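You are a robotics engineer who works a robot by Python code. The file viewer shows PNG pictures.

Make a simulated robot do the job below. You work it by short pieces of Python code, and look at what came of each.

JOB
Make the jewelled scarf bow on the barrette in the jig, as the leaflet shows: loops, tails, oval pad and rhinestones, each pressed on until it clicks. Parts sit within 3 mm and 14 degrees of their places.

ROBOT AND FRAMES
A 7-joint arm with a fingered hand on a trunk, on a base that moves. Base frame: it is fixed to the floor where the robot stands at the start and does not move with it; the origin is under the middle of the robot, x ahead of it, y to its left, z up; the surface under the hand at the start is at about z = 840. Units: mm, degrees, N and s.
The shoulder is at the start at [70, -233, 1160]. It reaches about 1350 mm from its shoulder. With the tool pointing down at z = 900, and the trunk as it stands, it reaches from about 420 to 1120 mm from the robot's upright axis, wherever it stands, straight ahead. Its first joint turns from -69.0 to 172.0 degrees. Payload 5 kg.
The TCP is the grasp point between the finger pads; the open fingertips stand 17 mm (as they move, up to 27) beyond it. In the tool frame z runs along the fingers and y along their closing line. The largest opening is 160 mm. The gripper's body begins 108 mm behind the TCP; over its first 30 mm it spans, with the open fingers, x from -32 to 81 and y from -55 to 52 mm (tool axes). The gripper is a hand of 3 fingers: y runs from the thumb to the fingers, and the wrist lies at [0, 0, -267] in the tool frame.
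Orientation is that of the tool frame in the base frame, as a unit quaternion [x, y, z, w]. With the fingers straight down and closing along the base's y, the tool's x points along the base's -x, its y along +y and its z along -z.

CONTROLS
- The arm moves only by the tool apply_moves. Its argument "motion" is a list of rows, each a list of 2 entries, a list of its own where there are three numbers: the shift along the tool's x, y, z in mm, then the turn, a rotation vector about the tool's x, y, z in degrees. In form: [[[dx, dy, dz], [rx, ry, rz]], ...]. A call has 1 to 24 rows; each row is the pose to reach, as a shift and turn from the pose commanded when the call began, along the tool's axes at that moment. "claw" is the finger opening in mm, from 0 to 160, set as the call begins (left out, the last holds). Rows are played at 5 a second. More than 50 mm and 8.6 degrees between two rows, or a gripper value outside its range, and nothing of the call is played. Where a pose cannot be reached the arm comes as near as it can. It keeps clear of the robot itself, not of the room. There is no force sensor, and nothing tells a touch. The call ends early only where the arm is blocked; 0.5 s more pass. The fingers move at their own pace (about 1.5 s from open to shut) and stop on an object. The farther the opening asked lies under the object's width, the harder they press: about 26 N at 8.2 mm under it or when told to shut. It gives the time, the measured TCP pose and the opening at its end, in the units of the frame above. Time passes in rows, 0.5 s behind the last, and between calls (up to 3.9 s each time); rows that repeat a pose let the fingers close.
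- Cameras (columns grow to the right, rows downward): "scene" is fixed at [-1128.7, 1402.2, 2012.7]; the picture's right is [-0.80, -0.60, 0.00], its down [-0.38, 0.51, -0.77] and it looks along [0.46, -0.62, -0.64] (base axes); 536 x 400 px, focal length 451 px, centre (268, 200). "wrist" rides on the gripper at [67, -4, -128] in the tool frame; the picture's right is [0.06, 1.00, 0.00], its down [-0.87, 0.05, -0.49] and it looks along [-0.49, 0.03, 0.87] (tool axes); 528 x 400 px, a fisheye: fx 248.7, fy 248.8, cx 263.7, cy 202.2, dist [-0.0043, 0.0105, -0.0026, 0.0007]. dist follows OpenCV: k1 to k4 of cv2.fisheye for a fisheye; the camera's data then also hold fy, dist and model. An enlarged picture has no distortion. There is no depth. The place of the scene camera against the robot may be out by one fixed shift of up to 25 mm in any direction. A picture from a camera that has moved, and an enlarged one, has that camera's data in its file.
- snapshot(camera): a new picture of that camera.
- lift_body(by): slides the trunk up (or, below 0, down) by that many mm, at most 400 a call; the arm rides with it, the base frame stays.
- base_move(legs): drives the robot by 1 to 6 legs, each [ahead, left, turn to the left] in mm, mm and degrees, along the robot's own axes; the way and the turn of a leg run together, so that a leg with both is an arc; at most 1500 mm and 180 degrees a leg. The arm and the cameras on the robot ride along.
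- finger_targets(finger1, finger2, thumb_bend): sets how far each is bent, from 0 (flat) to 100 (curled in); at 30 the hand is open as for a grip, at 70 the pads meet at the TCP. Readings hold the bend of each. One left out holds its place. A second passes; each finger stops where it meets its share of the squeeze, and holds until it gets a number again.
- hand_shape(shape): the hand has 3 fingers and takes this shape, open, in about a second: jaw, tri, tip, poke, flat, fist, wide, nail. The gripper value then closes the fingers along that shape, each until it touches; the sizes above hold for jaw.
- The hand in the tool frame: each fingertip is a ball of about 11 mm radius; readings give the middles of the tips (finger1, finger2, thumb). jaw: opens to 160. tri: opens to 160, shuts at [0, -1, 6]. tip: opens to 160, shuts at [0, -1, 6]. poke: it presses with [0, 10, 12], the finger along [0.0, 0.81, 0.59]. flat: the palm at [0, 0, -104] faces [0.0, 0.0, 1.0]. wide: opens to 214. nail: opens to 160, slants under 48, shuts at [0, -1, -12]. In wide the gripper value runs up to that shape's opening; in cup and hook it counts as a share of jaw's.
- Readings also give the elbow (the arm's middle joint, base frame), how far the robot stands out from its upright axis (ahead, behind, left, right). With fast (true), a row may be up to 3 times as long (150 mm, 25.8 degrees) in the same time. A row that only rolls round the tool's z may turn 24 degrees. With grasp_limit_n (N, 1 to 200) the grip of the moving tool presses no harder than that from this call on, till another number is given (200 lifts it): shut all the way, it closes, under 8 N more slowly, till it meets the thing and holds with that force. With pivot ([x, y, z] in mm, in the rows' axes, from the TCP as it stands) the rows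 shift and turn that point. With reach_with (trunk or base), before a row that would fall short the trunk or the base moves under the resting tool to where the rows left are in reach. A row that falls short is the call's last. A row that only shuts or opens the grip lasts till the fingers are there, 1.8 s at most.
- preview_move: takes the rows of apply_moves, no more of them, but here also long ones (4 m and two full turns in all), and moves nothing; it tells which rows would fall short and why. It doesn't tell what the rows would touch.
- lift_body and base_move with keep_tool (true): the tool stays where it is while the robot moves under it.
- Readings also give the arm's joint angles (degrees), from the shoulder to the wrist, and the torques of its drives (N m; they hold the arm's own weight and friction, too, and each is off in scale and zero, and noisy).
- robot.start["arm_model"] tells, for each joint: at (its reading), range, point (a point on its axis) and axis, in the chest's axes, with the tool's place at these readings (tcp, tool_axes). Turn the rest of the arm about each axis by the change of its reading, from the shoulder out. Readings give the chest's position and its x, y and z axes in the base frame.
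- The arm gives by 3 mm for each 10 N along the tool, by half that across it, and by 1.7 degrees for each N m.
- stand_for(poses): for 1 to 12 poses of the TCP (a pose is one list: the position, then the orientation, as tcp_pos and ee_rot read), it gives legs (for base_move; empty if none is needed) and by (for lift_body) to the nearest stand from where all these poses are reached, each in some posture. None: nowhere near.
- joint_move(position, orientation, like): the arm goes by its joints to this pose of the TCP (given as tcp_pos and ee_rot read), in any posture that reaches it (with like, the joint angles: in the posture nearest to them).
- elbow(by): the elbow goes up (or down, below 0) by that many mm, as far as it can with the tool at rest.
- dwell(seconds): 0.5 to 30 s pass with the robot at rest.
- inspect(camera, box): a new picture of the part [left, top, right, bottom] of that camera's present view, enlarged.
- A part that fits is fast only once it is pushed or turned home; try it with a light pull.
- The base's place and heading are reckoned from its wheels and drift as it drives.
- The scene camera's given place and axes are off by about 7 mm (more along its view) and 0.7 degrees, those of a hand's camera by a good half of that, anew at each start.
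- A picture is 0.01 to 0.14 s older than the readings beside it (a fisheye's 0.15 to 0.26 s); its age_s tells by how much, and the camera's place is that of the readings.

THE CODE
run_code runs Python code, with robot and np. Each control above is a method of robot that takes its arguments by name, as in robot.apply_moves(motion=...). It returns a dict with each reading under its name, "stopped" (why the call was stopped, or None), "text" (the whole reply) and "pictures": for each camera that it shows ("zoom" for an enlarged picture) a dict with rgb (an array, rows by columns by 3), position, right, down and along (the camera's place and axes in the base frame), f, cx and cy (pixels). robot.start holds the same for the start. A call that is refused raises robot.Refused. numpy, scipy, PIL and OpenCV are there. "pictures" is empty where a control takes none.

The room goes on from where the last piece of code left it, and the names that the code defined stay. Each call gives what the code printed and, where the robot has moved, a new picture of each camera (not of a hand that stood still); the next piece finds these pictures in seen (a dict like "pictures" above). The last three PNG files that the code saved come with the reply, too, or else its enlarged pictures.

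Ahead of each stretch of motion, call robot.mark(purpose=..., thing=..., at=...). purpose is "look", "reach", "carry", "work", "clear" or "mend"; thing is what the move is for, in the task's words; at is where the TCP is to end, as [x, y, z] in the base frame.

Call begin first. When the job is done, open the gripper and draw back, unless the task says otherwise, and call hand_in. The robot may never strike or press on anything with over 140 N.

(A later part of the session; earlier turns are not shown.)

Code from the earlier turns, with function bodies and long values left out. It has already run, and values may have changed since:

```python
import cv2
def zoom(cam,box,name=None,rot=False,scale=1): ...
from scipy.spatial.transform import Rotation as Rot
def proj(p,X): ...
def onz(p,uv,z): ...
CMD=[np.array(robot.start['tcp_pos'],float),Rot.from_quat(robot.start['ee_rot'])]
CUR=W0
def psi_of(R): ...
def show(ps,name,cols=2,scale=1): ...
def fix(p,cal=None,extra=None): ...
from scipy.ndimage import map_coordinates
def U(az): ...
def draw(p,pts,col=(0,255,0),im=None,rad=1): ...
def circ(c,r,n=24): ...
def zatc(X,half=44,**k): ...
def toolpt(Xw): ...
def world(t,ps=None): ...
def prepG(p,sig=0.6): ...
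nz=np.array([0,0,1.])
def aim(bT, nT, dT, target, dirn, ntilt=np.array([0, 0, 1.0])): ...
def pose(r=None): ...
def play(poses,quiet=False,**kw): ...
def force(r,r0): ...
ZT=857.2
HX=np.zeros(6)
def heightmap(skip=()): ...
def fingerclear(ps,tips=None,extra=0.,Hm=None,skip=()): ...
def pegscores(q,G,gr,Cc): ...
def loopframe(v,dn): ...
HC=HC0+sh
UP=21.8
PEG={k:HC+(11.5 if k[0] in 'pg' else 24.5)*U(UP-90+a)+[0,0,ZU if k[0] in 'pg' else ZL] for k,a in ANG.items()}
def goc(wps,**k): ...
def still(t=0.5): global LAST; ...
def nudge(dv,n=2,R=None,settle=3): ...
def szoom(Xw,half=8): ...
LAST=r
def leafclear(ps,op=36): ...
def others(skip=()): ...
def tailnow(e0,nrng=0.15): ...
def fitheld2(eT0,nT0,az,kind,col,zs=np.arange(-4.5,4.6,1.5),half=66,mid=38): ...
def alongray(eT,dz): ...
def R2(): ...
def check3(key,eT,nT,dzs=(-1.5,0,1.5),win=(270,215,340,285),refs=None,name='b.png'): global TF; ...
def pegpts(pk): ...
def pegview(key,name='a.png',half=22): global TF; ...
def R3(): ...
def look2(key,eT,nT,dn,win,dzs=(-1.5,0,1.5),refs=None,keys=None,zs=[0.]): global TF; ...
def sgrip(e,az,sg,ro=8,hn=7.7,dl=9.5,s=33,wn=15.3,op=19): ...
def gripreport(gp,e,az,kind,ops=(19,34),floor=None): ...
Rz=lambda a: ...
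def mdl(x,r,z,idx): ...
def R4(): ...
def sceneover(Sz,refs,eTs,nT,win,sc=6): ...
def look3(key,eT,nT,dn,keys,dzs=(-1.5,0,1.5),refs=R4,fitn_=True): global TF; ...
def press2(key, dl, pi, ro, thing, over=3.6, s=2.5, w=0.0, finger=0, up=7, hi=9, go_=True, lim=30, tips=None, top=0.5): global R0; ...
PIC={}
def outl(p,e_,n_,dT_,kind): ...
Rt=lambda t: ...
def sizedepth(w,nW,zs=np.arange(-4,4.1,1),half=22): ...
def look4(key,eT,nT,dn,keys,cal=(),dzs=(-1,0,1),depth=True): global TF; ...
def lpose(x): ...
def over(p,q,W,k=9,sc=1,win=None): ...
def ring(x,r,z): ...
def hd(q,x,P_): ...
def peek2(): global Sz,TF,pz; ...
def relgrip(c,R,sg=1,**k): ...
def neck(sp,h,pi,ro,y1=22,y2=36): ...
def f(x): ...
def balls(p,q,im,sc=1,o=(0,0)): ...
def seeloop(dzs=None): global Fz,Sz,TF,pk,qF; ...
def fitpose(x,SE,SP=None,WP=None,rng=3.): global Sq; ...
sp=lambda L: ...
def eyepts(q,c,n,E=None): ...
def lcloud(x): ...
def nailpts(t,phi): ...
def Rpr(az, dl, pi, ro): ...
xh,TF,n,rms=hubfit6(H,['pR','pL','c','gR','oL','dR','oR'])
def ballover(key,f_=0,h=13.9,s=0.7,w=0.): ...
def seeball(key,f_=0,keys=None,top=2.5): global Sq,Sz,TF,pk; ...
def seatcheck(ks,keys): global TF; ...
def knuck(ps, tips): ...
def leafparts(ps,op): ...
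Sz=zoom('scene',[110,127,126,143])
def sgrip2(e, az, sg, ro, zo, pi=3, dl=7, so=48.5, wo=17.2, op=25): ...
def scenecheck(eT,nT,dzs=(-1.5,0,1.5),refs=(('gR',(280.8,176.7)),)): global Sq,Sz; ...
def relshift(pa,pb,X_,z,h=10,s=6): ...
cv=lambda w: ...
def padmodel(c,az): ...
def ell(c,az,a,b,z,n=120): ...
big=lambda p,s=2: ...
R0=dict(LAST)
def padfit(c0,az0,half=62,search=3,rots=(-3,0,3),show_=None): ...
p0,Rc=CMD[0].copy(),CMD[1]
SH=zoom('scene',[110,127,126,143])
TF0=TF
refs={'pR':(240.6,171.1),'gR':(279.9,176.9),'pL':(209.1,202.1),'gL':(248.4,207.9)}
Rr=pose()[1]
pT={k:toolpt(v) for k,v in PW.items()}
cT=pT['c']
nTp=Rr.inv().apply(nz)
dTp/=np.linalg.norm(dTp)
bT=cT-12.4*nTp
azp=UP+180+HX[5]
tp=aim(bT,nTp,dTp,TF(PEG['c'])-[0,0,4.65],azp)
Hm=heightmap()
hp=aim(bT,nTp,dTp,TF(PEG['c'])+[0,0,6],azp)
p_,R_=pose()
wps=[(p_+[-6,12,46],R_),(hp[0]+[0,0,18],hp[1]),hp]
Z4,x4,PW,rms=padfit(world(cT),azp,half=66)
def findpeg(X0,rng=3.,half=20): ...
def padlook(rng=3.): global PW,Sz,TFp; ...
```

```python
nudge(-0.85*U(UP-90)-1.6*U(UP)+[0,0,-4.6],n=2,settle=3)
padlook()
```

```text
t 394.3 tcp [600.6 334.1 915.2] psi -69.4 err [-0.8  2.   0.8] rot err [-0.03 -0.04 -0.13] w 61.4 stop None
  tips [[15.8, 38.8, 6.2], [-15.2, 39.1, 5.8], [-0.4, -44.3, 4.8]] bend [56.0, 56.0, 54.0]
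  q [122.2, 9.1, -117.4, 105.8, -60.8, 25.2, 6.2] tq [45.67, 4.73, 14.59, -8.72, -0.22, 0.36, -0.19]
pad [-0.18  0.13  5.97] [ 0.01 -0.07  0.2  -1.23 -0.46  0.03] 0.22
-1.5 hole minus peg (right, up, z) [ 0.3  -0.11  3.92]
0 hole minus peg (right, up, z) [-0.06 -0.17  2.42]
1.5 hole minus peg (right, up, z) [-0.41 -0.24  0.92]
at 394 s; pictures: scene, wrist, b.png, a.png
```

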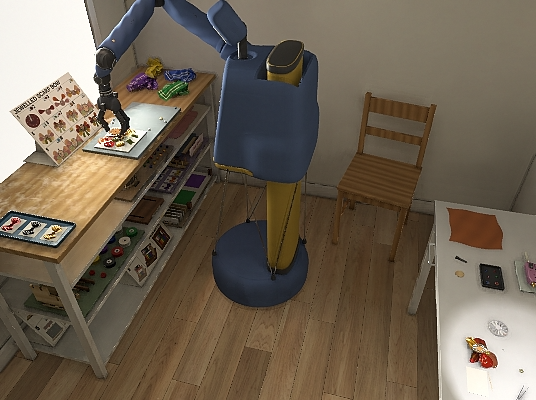

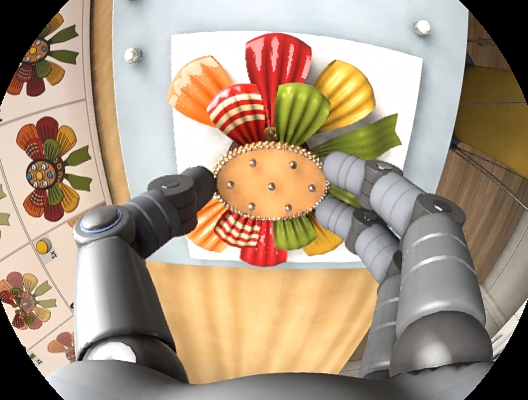

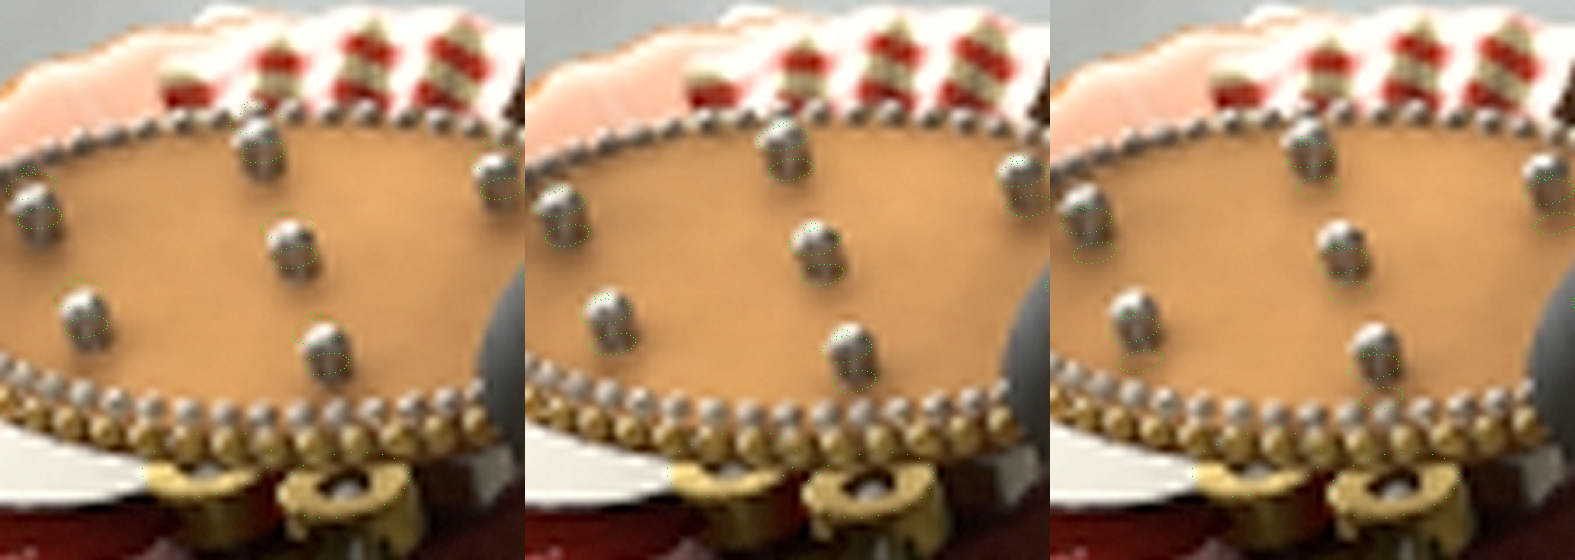

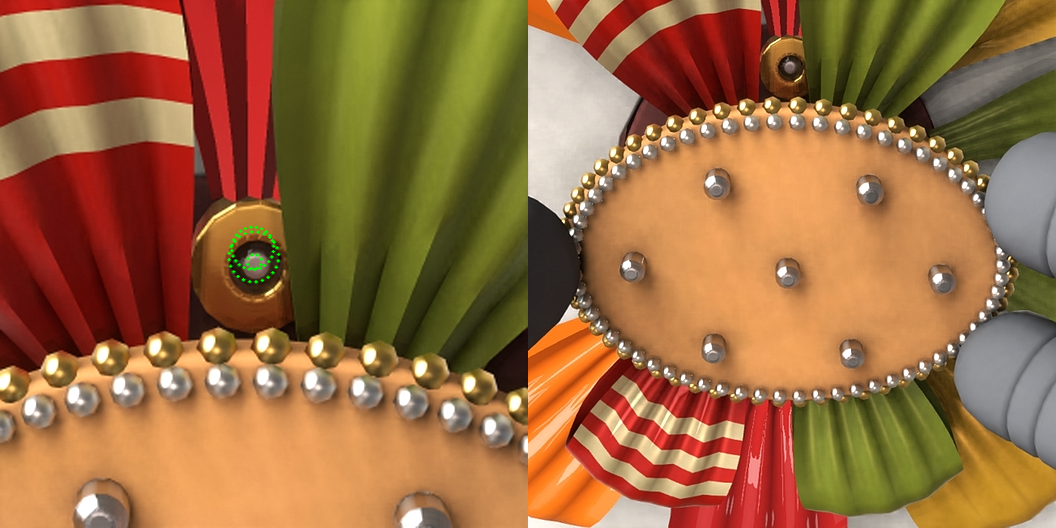

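```python
R0=dict(LAST);p0,Rc=CMD[0].copy(),CMD[1];dv=0.15*U(UP)
play([(p0+dv-[0,0,z],Rc) for z in (1,2.5,4.2,5.7,5.702,5.704,5.706)]);print('force',force(LAST,R0))
padlook()
```

```text
t 395.8 tcp [601.4 334.7 909.6] psi -69.4 err [-0.2  2.6  0.9] rot err [-0.03 -0.04 -0.13] w 61.5 stop None
  tips [[15.8, 38.8, 6.2], [-15.2, 39.1, 5.8], [-0.4, -44.3, 4.8]] bend [56.0, 56.0, 54.0]
  q [121.8, 9.0, -117.5, 105.7, -60.7, 24.8, 6.2] tq [45.73, 3.51, 14.47, -6.43, -0.36, 0.05, -0.01]
force [-0.1  0.2  1.2]
pad [-0.29  0.3   5.93] [-0.19 -0.03  0.24 -0.72 -0.11  0.12] 0.36
-1.5 hole minus peg (right, up, z) [ 0.    0.16 -0.46]
0 hole minus peg (right, up, z) [-0.37  0.09 -1.96]
1.5 hole minus peg (right, up, z) [-0.73  0.02 -3.46]
at 396 s; pictures: scene, wrist, b.png, a.png
```

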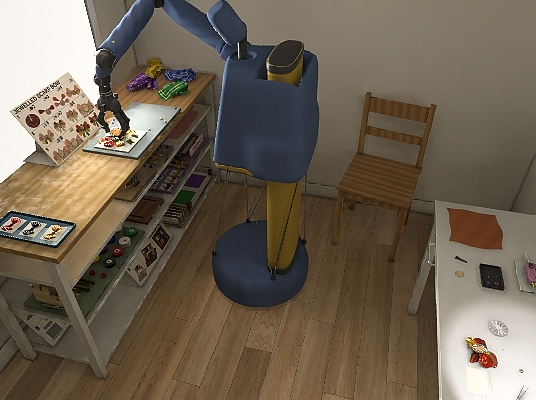

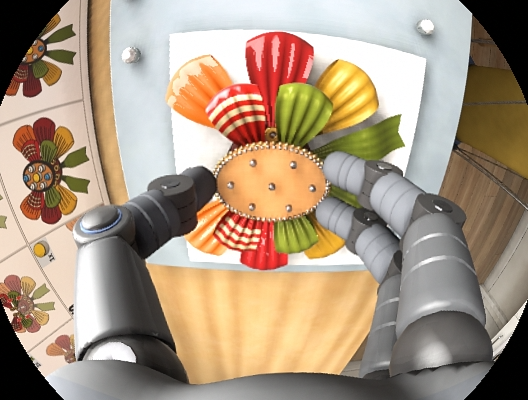

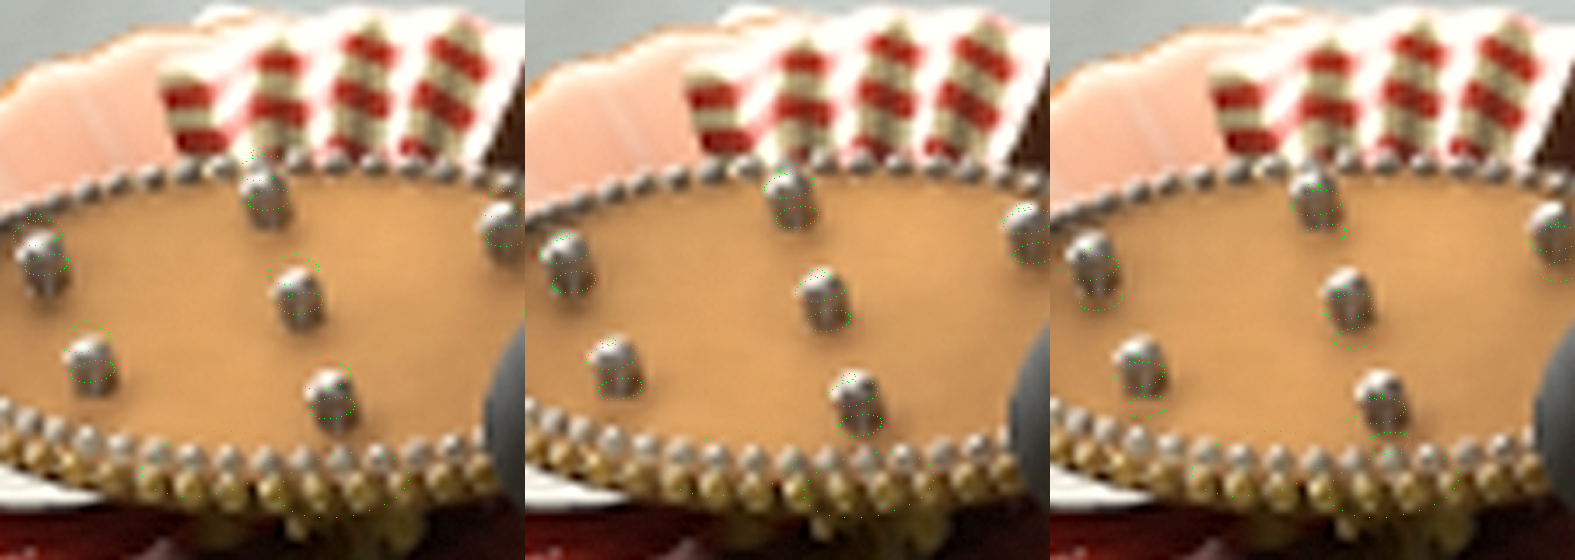

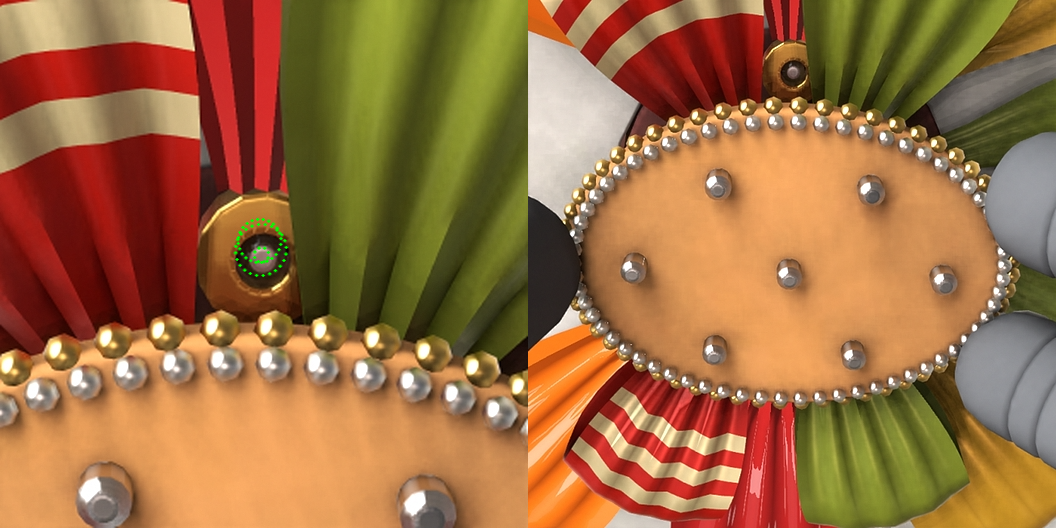

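```python
robot.mark(purpose='work',thing='oval pad',at=[float(v) for v in pose()[0]-[0,0,2.5]])
SA=Sz
p0,Rc=CMD[0].copy(),CMD[1];dv=0.25*U(UP-90)
play([(p0+dv-[0,0,z],Rc) for z in (0.8,1.6,2.4,3.0,3.002,3.004,3.006)]);print('force',force(LAST,R0))
padlook()
def sshift(A_,B_,box,m=14):
    x0,y0,x1,y1=box;a=cv2.resize(A_['rgb'][y0:y1,x0:x1],None,fx=4,fy=4,interpolation=cv2.INTER_CUBIC);b=cv2.resize(B_['rgb'][y0-m:y1+m,x0-m:x1+m],None,fx=4,fy=4,interpolation=cv2.INTER_CUBIC)
    r=cv2.matchTemplate(b,a,cv2.TM_CCOEFF_NORMED);i,j=np.unravel_index(np.argmax(r),r.shape);return np.array([j/4-m,i/4-m]),round(float(r.max()),2)
print(sshift(SA,Sz,(160,130,260,200)),'px per mm down',proj(Sz,HC+[0,0,899])[0]-proj(Sz,HC+[0,0,900])[0])
```

```text
t 397.3 tcp [600.5 334.5 907.8] psi -69.4 err [-1.2  2.6  2.1] rot err [ 0.13 -0.01 -0.13] w 61.9 stop None
  tips [[15.8, 38.8, 6.2], [-15.2, 39.1, 5.8], [-0.1, -44.0, 5.1]] bend [56.0, 56.0, 53.0]
  q [121.6, 9.0, -117.5, 105.7, -60.7, 24.6, 6.3] tq [42.78, 3.39, 12.93, -5.76, -0.01, 0.21, -0.04]
force [ 0.2 -0.6  5.6]
pad [0.07 0.05 4.9 ] [ 0.17 -0.26  1.26 -0.77 -0.58  0.15] 0.28
-1.5 hole minus peg (right, up, z) [-0.13 -0.15 -3.18]
0 hole minus peg (right, up, z) [-0.5  -0.21 -4.68]
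1.5 hole minus peg (right, up, z) [-0.87 -0.28 -6.18]
(array([1.75, 2.75]), 0.97) px per mm down [0.72448421 2.90536254]
at 397 s; pictures: scene, wrist, b.png, a.png
```

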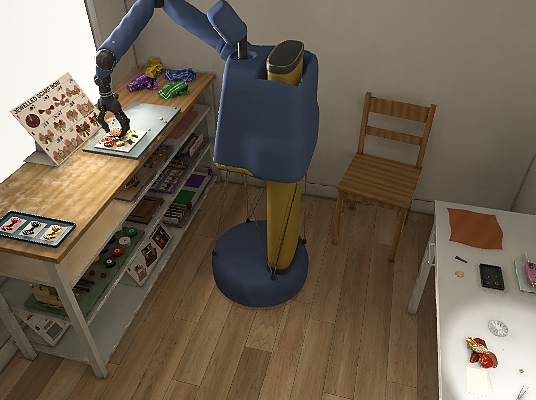

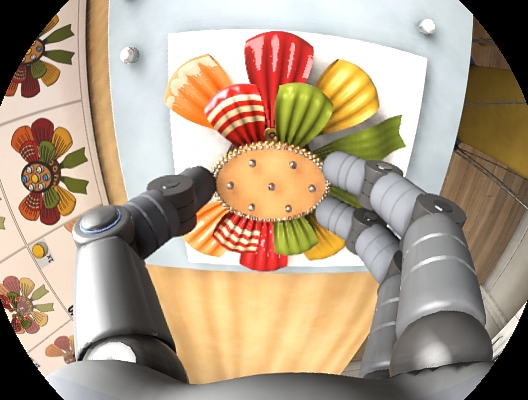

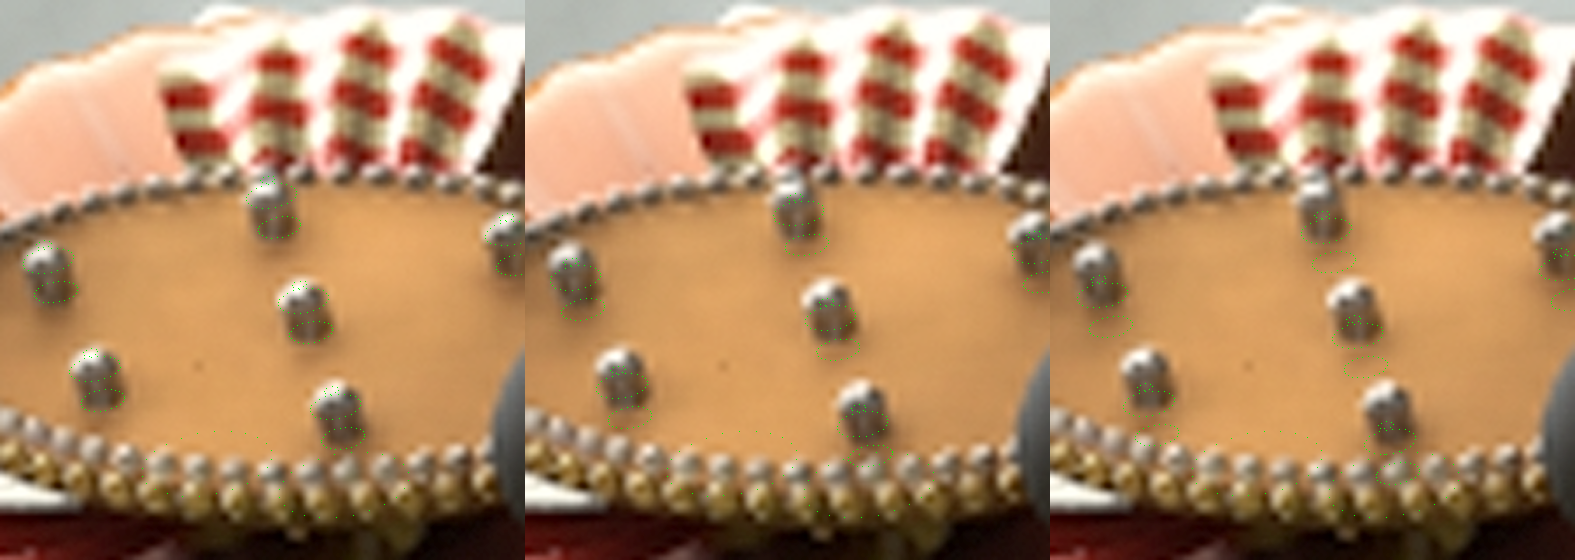

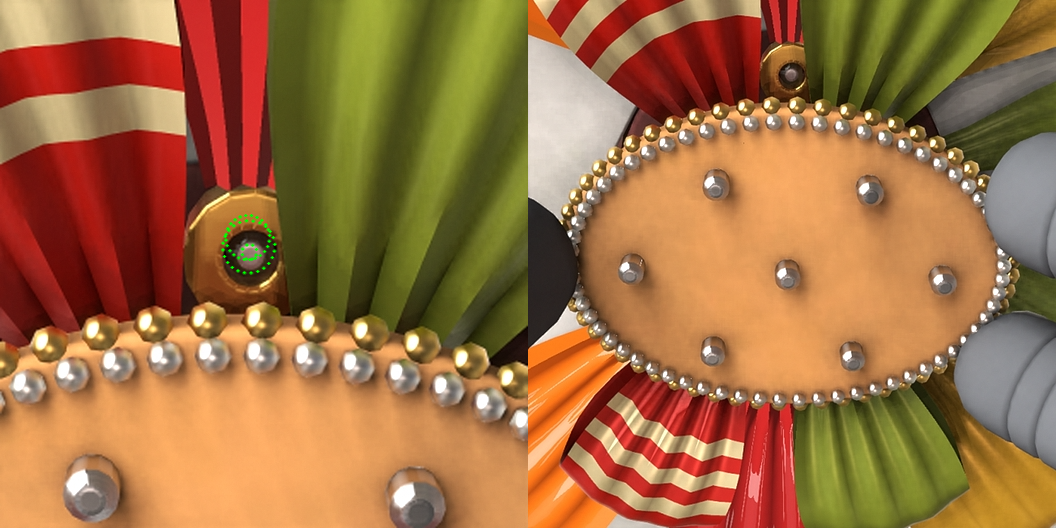

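```python
SB=Sz;p0,Rc=CMD[0].copy(),CMD[1]
play([(p0-[0,0,z],Rc) for z in (0.7,1.4,2.0,2.002,2.004,2.006)],grasp_limit_n=14);print('force',force(LAST,R0))
padlook()
print(sshift(SB,Sz,(160,130,260,200)),sshift(SB,Sz,(60,220,160,280)),sshift(SH,Sz,(300,200,380,280)))
```

```text
t 398.6 tcp [600.2 333.7 906.4] psi -69.4 err [-1.5  1.8  2.7] rot err [ 0.13 -0.01 -0.13] w 61.3 stop None
  tips [[15.8, 38.8, 6.2], [-14.8, 40.1, 5.9], [-0.2, -44.3, 5.5]] bend [56.0, 56.0, 54.0]
  q [121.5, 9.0, -117.6, 105.7, -60.6, 24.5, 6.3] tq [40.4, 3.92, 10.8, -5.65, 0.04, 0.21, 0.21]
force [-0.2 -0.4  9.5]
pad [-0.19  0.3   4.48] [-0.14 -0.11  1.68 -0.48 -0.36  0.16] 0.23
-1.5 hole minus peg (right, up, z) [ 0.3  -0.02 -1.32]
0 hole minus peg (right, up, z) [-0.07 -0.09 -2.82]
1.5 hole minus peg (right, up, z) [-0.45 -0.15 -4.32]
(array([0., 0.]), 1.0) (array([0., 0.]), 1.0) (array([0. , 0.5]), 0.66)
at 399 s; pictures: scene, wrist, b.png, a.png
```

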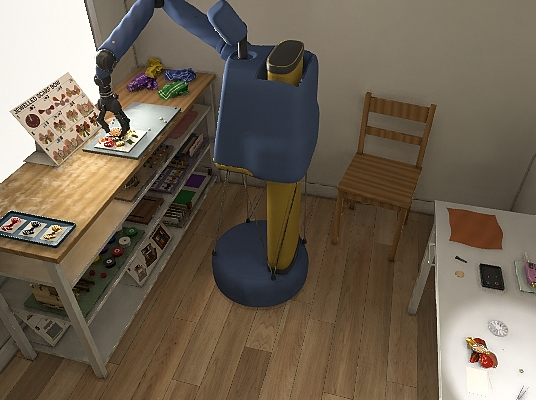

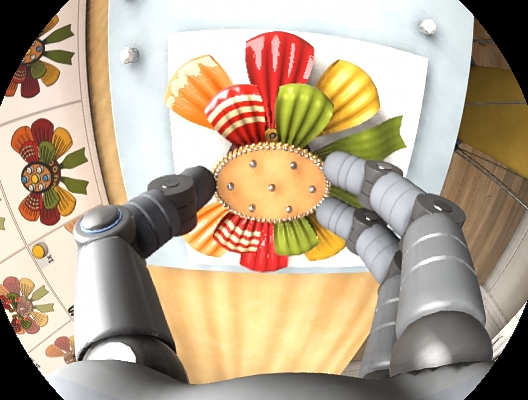

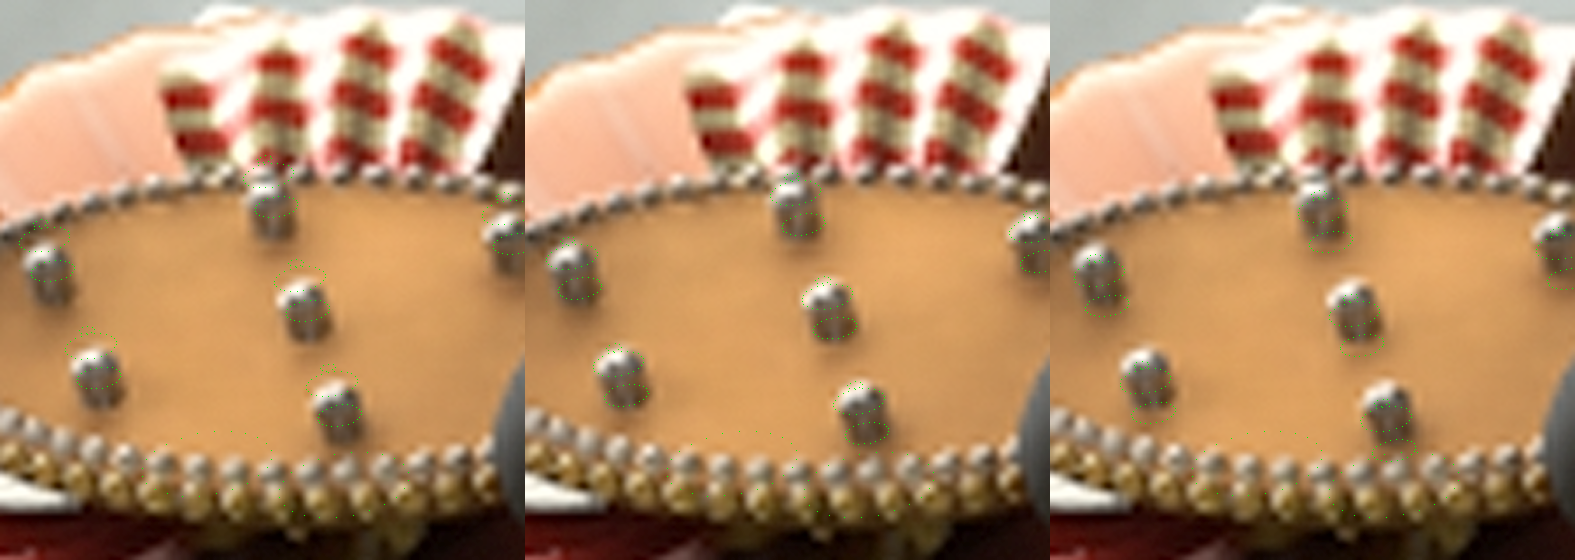

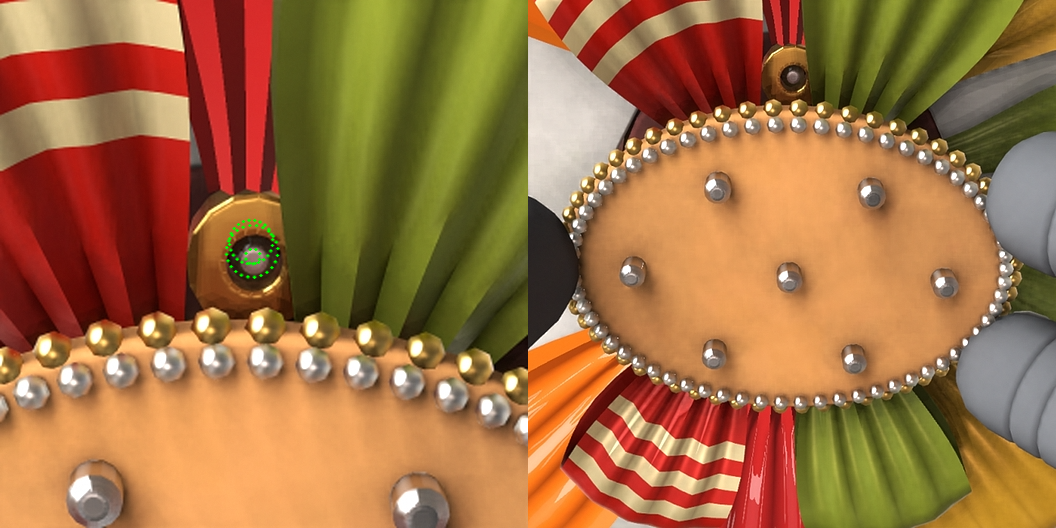

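```python
SC=Sz;p0,Rc=CMD[0].copy(),CMD[1];pdown=p0.copy()
play([(p0+[0,0,z],Rc) for z in (1.8,3.4,4.4,4.9,4.902,4.904,4.906)]);print('force',force(LAST,R0))
padlook()
print('pad',sshift(SC,Sz,(160,130,260,200)),'plaid',sshift(SC,Sz,(60,220,160,280)),'yellow',sshift(SC,Sz,(240,310,380,380)),'tail',sshift(SC,Sz,(380,250,500,340)))
```

```text
t 400.1 tcp [600.7 333.5 908. ] psi -69.4 err [-1.   1.6 -0.6] rot err [ 0.13 -0.01 -0.13] w 60.9 stop None
  tips [[15.8, 38.8, 6.2], [-15.0, 39.2, 6.3], [-0.2, -44.3, 5.5]] bend [56.0, 56.0, 54.0]
  q [121.7, 9.1, -117.5, 105.8, -60.8, 24.6, 6.3] tq [44.04, 2.57, 13.81, -5.53, -0.47, 0.36, 0.18]
force [1.  0.5 3.4]
pad [-0.4   0.44  6.1 ] [-0.36  0.03  0.07 -0.09 -0.56  0.09] 0.41
-1.5 hole minus peg (right, up, z) [ 0.3  -0.11 -1.58]
0 hole minus peg (right, up, z) [-0.08 -0.17 -3.08]
1.5 hole minus peg (right, up, z) [-0.45 -0.24 -4.58]
pad (array([0., 0.]), 0.99) plaid (array([0.25, 0.  ]), 1.0) yellow (array([ 0.25, -0.25]), 1.0) tail (array([ 0.25, -0.25]), 1.0)
at 400 s; pictures: scene, wrist, b.png, a.png
```

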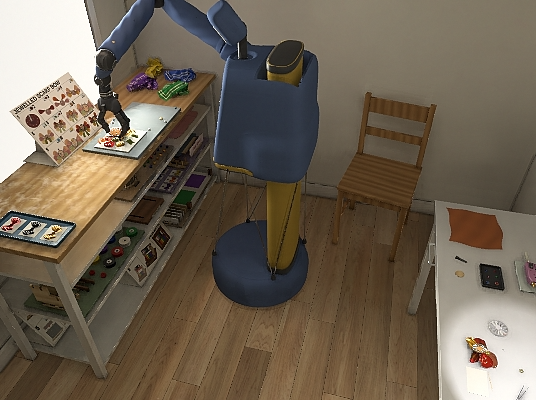

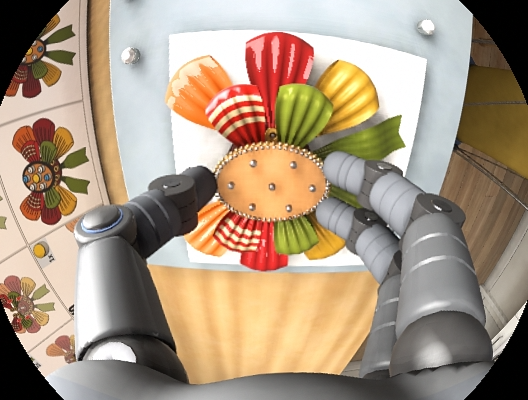

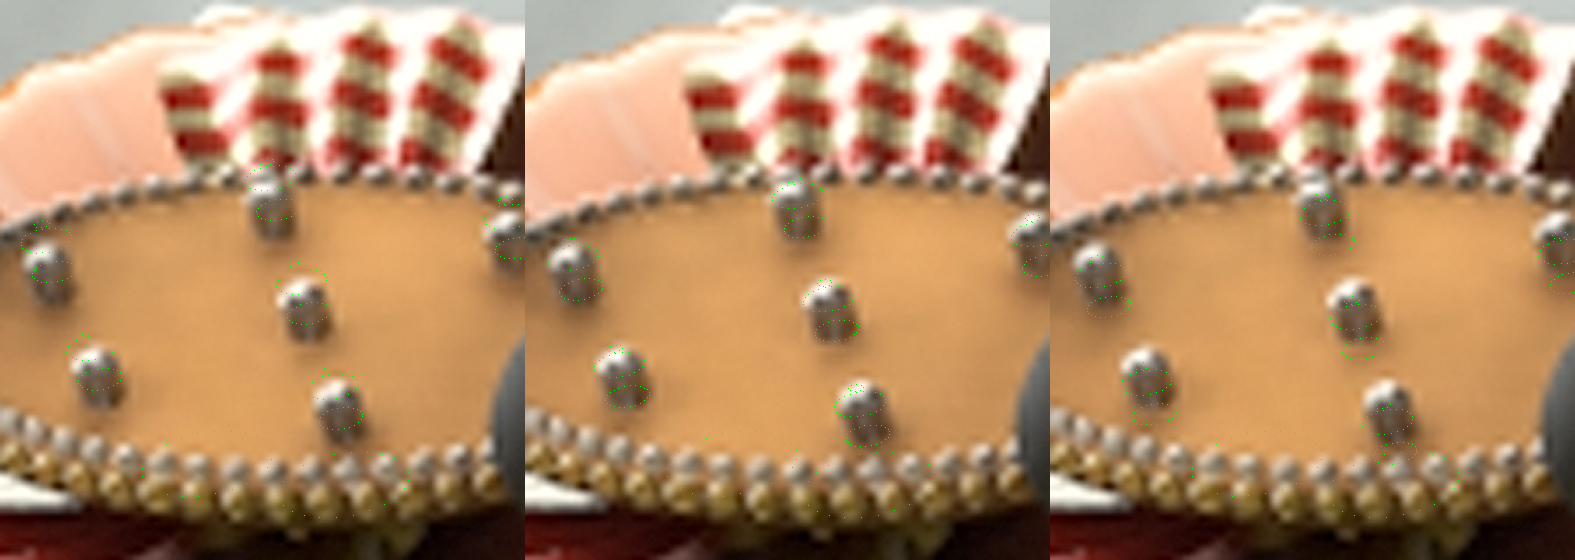

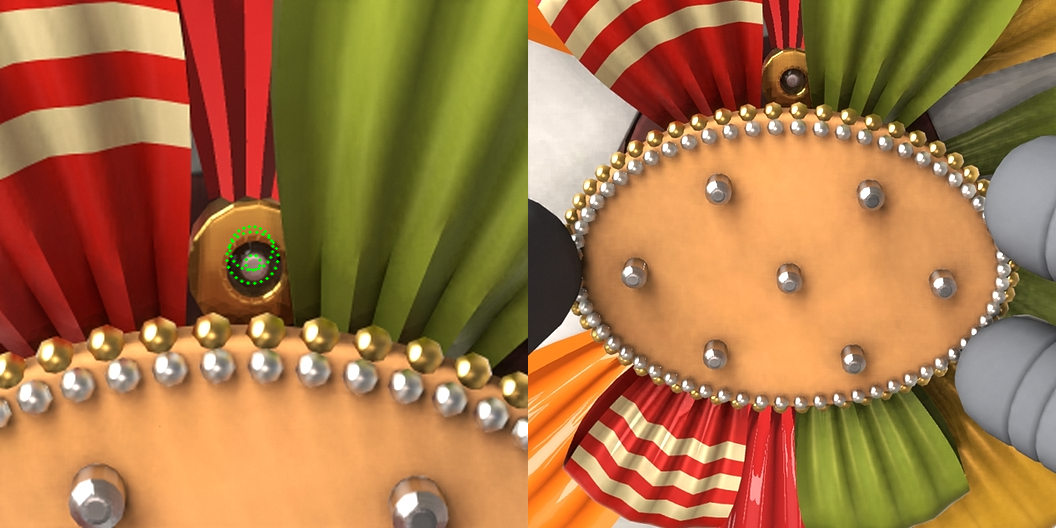

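```python
p0,Rc=CMD[0].copy(),CMD[1]
play([(p0+[0,0,z],Rc) for z in (1.0,1.8,1.802,1.804,1.806)]);print('force',force(LAST,R0))
Sz=zoom('scene',[110,127,126,143]);Z4,x4,PW,rms=padfit(world(cT),azp,half=66,search=1.5,rots=(-1,0,1));print(np.round(toolpt(PW['c']),2))
print('pad',sshift(SC,Sz,(160,130,260,200)),'plaid',sshift(SC,Sz,(60,220,160,280)),'yellow',sshift(SC,Sz,(240,310,380,380)),'tail',sshift(SC,Sz,(380,250,500,340)),'lower eyelets',sshift(SC,Sz,(300,225,360,280)))
show([SC,Sz],'a.png')
```

```text
t 401.2 tcp [600.5 335.5 911. ] psi -69.4 err [-1.2  3.6  0.6] rot err [-0.03 -0.04 -0.13] w 57.8 stop None
  tips [[14.4, 37.7, 6.4], [-14.7, 37.8, 6.0], [-0.1, -42.3, 5.3]] bend [56.0, 56.0, 55.0]
  q [121.7, 9.0, -117.4, 105.6, -60.9, 24.9, 6.1] tq [45.39, 3.61, 14.17, -9.04, -0.11, 0.2, 0.17]
force [-0.6 -0.5  1. ]
[-0.17  0.86  8.07]
pad (array([0.  , 0.25]), 0.99) plaid (array([0.5 , 0.25]), 0.99) yellow (array([1., 0.]), 1.0) tail (array([0.75, 0.  ]), 1.0) lower eyelets (array([0., 0.]), 0.81)
at 401 s; pictures: scene, wrist, a.png
```

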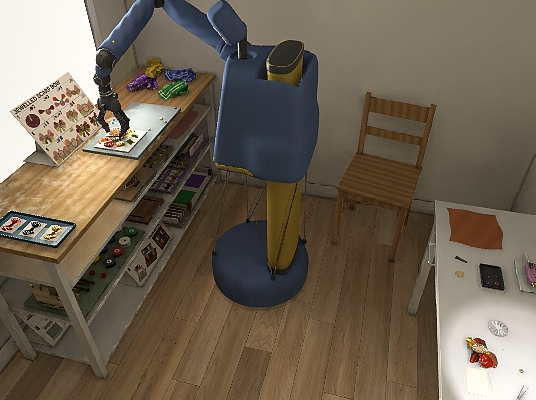

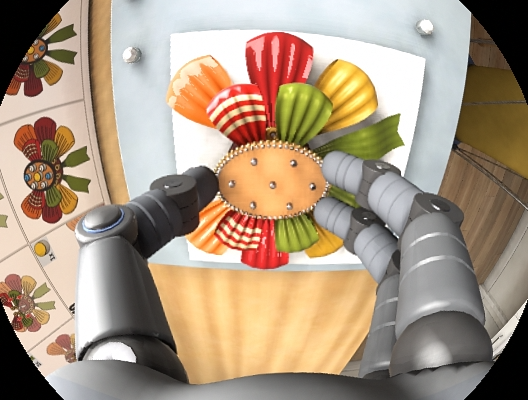

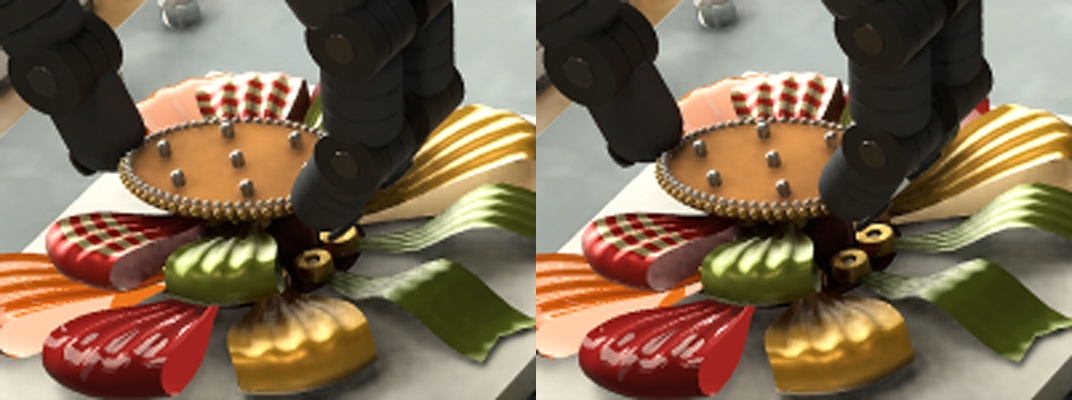

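```python
PIC['w4_hub']=zatc([718,296,863],20);PIC['w1_hub']=zatc([543,182,863],20);PIC['w3_hub']=zatc([741,251,863],20)
show([PIC[k] for k in ('w1','w2','b1','y_P1','bF_P1','w3_P1','w4_P1','w4_hub','w1_hub')],'a.png',cols=3)
for k in ('w1','w2','b1','y1','y_P1','bF_P1','w3_P1','w4_P1','w4_hub','w1_hub'):
    q=fix(PIC[k]);print(k,np.round(q['position'],0),'view %.0f'%np.degrees(np.arccos(-q['along'][2])),round(q['f']))
```

```text
w1 [ 583.   53. 1037.] view 32 1795
w2 [ 583.   53. 1037.] view 32 1970
b1 [ 583.   53. 1037.] view 32 1000
y1 [ 583.   53. 1037.] view 32 1970
y_P1 [ 683.  173. 1015.] view 35 1180
bF_P1 [ 683.  173. 1015.] view 35 996
w3_P1 [ 683.  173. 1015.] view 35 1299
w4_P1 [ 683.  173. 1015.] view 35 1628
w4_hub [ 632.  279. 1036.] view 29 1685
w1_hub [ 632.  279. 1036.] view 29 1062
at 401 s; pictures: a.png
```

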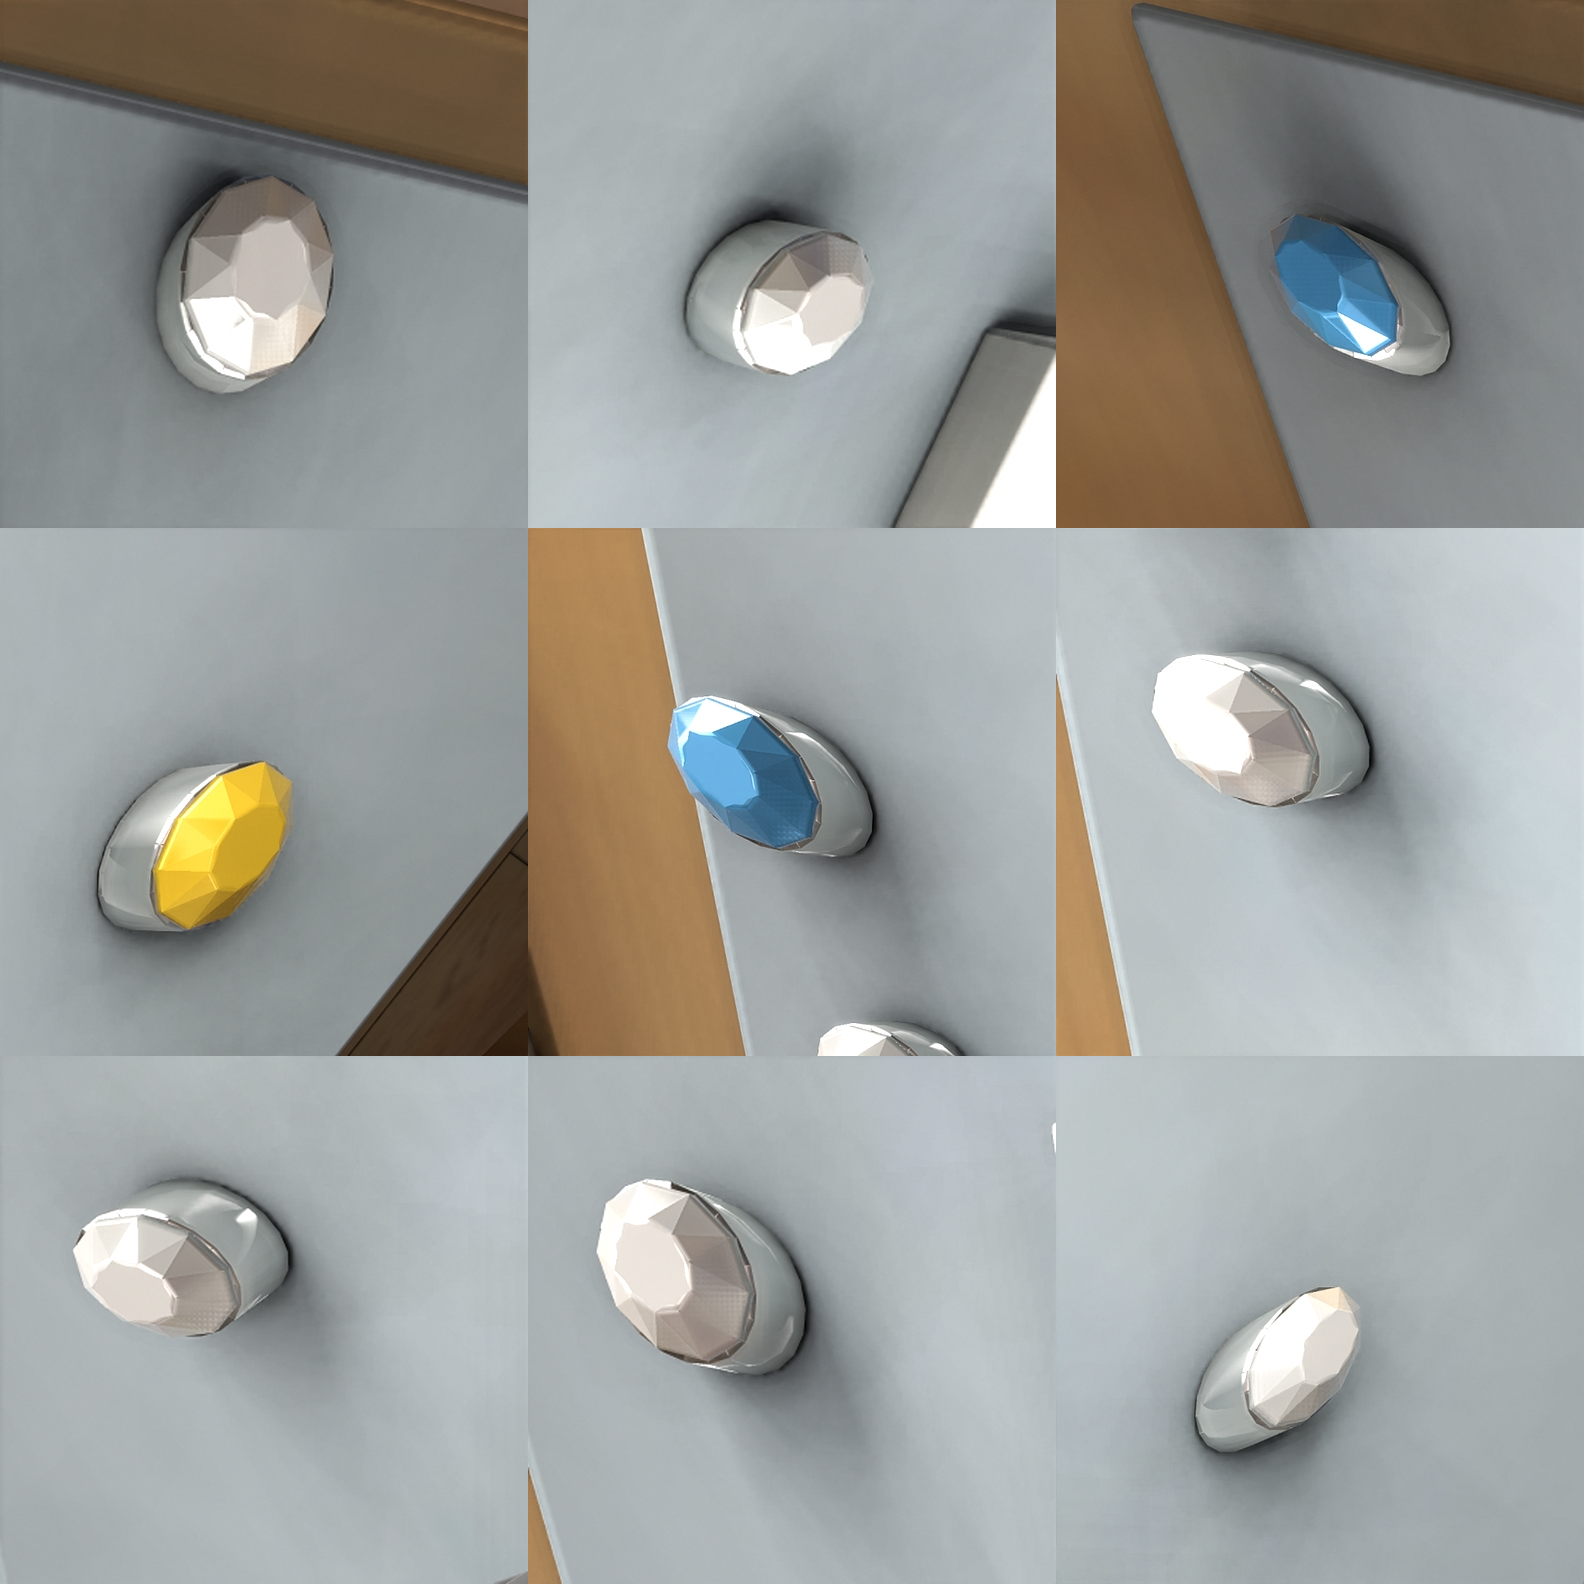

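```python
def ringscore(q,G,c,r,n=nz,arc=None,d=0.12,N=60):
    a=np.linspace(0,2*np.pi,N,endpoint=False);Q=Rot.align_vectors([n],[nz])[0];dirs=Q.apply(np.c_[np.cos(a),np.sin(a),0*a])
    if arc is not None:
        v=q['position']-c;v=v-n*(v@n);v/=np.linalg.norm(v);dirs=dirs[dirs@v>arc]
    A_=proj(q,c+dirs*(r+d));B_=proj(q,c+dirs*(r-d))
    df=np.array([map_coordinates(g,[A_[:,1],A_[:,0]],order=1,mode='nearest')-map_coordinates(g,[B_[:,1],B_[:,0]],order=1,mode='nearest') for g in G])
    return np.sqrt(np.minimum(np.linalg.norm(df,axis=0),60)+1).mean()
def stonepts(b,S,n=nz):
    Q=Rot.align_vectors([n],[nz])[0];return np.vstack([b+Q.apply(circ([0,0,h],r,40)) for r,h in S])
from scipy.optimize import differential_evolution as de
ims=[];SP={}
for k,tu,gu in (('w2',(835-528,305),(802-528,302)),('w4_P1',(135,1290-1056),(157,1272-1056)),('w4_hub',(655-528,1262-1056),(677-528,1270-1056)),('y_P1',(243,852-528),(222,845-528)),('bF_P1',(720-528,772-528),(745-528,772-528)),('w3_P1',(1210-1056,728-528),(1236-1056,730-528))):
    p=PIC[k];q=fix(p);G=prepG(p,1.0);c0=onz(q,gu,ZT+7.3);c0[2]=ZT
    f=lambda x:-(ringscore(q,G,c0+[x[0],x[1],0],x[2],arc=0.1)+ringscore(q,G,c0+[x[0],x[1],x[3]],x[2])+0.5*ringscore(q,G,c0+[x[0],x[1],x[5]],x[4]))
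    s=de(f,[(-2.5,2.5),(-2.5,2.5),(5.5,8.5),(5,10),(2.5,4.5),(8,13)],seed=1,tol=1e-3,popsize=18,maxiter=80);x=s.x;print(k,np.round(c0[:2]+x[:2],1),np.round(x[2:],2),round(s.fun,1));SP[k]=c0+[x[0],x[1],0]
    ims.append(draw(p,stonepts(SP[k],[(x[2],0),(x[2],x[3]),(x[4],x[5])])))
show(ims,'a.png',cols=3)
```

```text
w2 [541.6 183.6] [ 5.91  7.82  2.73 11.2 ] -15.7
w4_P1 [727.6 296.7] [ 6.09  8.09  2.8  11.79] -16.0
w4_hub [727.9 295.4] [ 6.04  8.3   2.94 11.31] -16.9
y_P1 [576.4  71.2] [ 7.88  7.49  3.98 11.29] -15.6
bF_P1 [767.3 227.9] [ 5.81  8.25  2.96 11.08] -16.3
w3_P1 [750.  249.4] [ 6.09  8.14  3.05 11.49] -16.0
at 401 s; pictures: a.png
```

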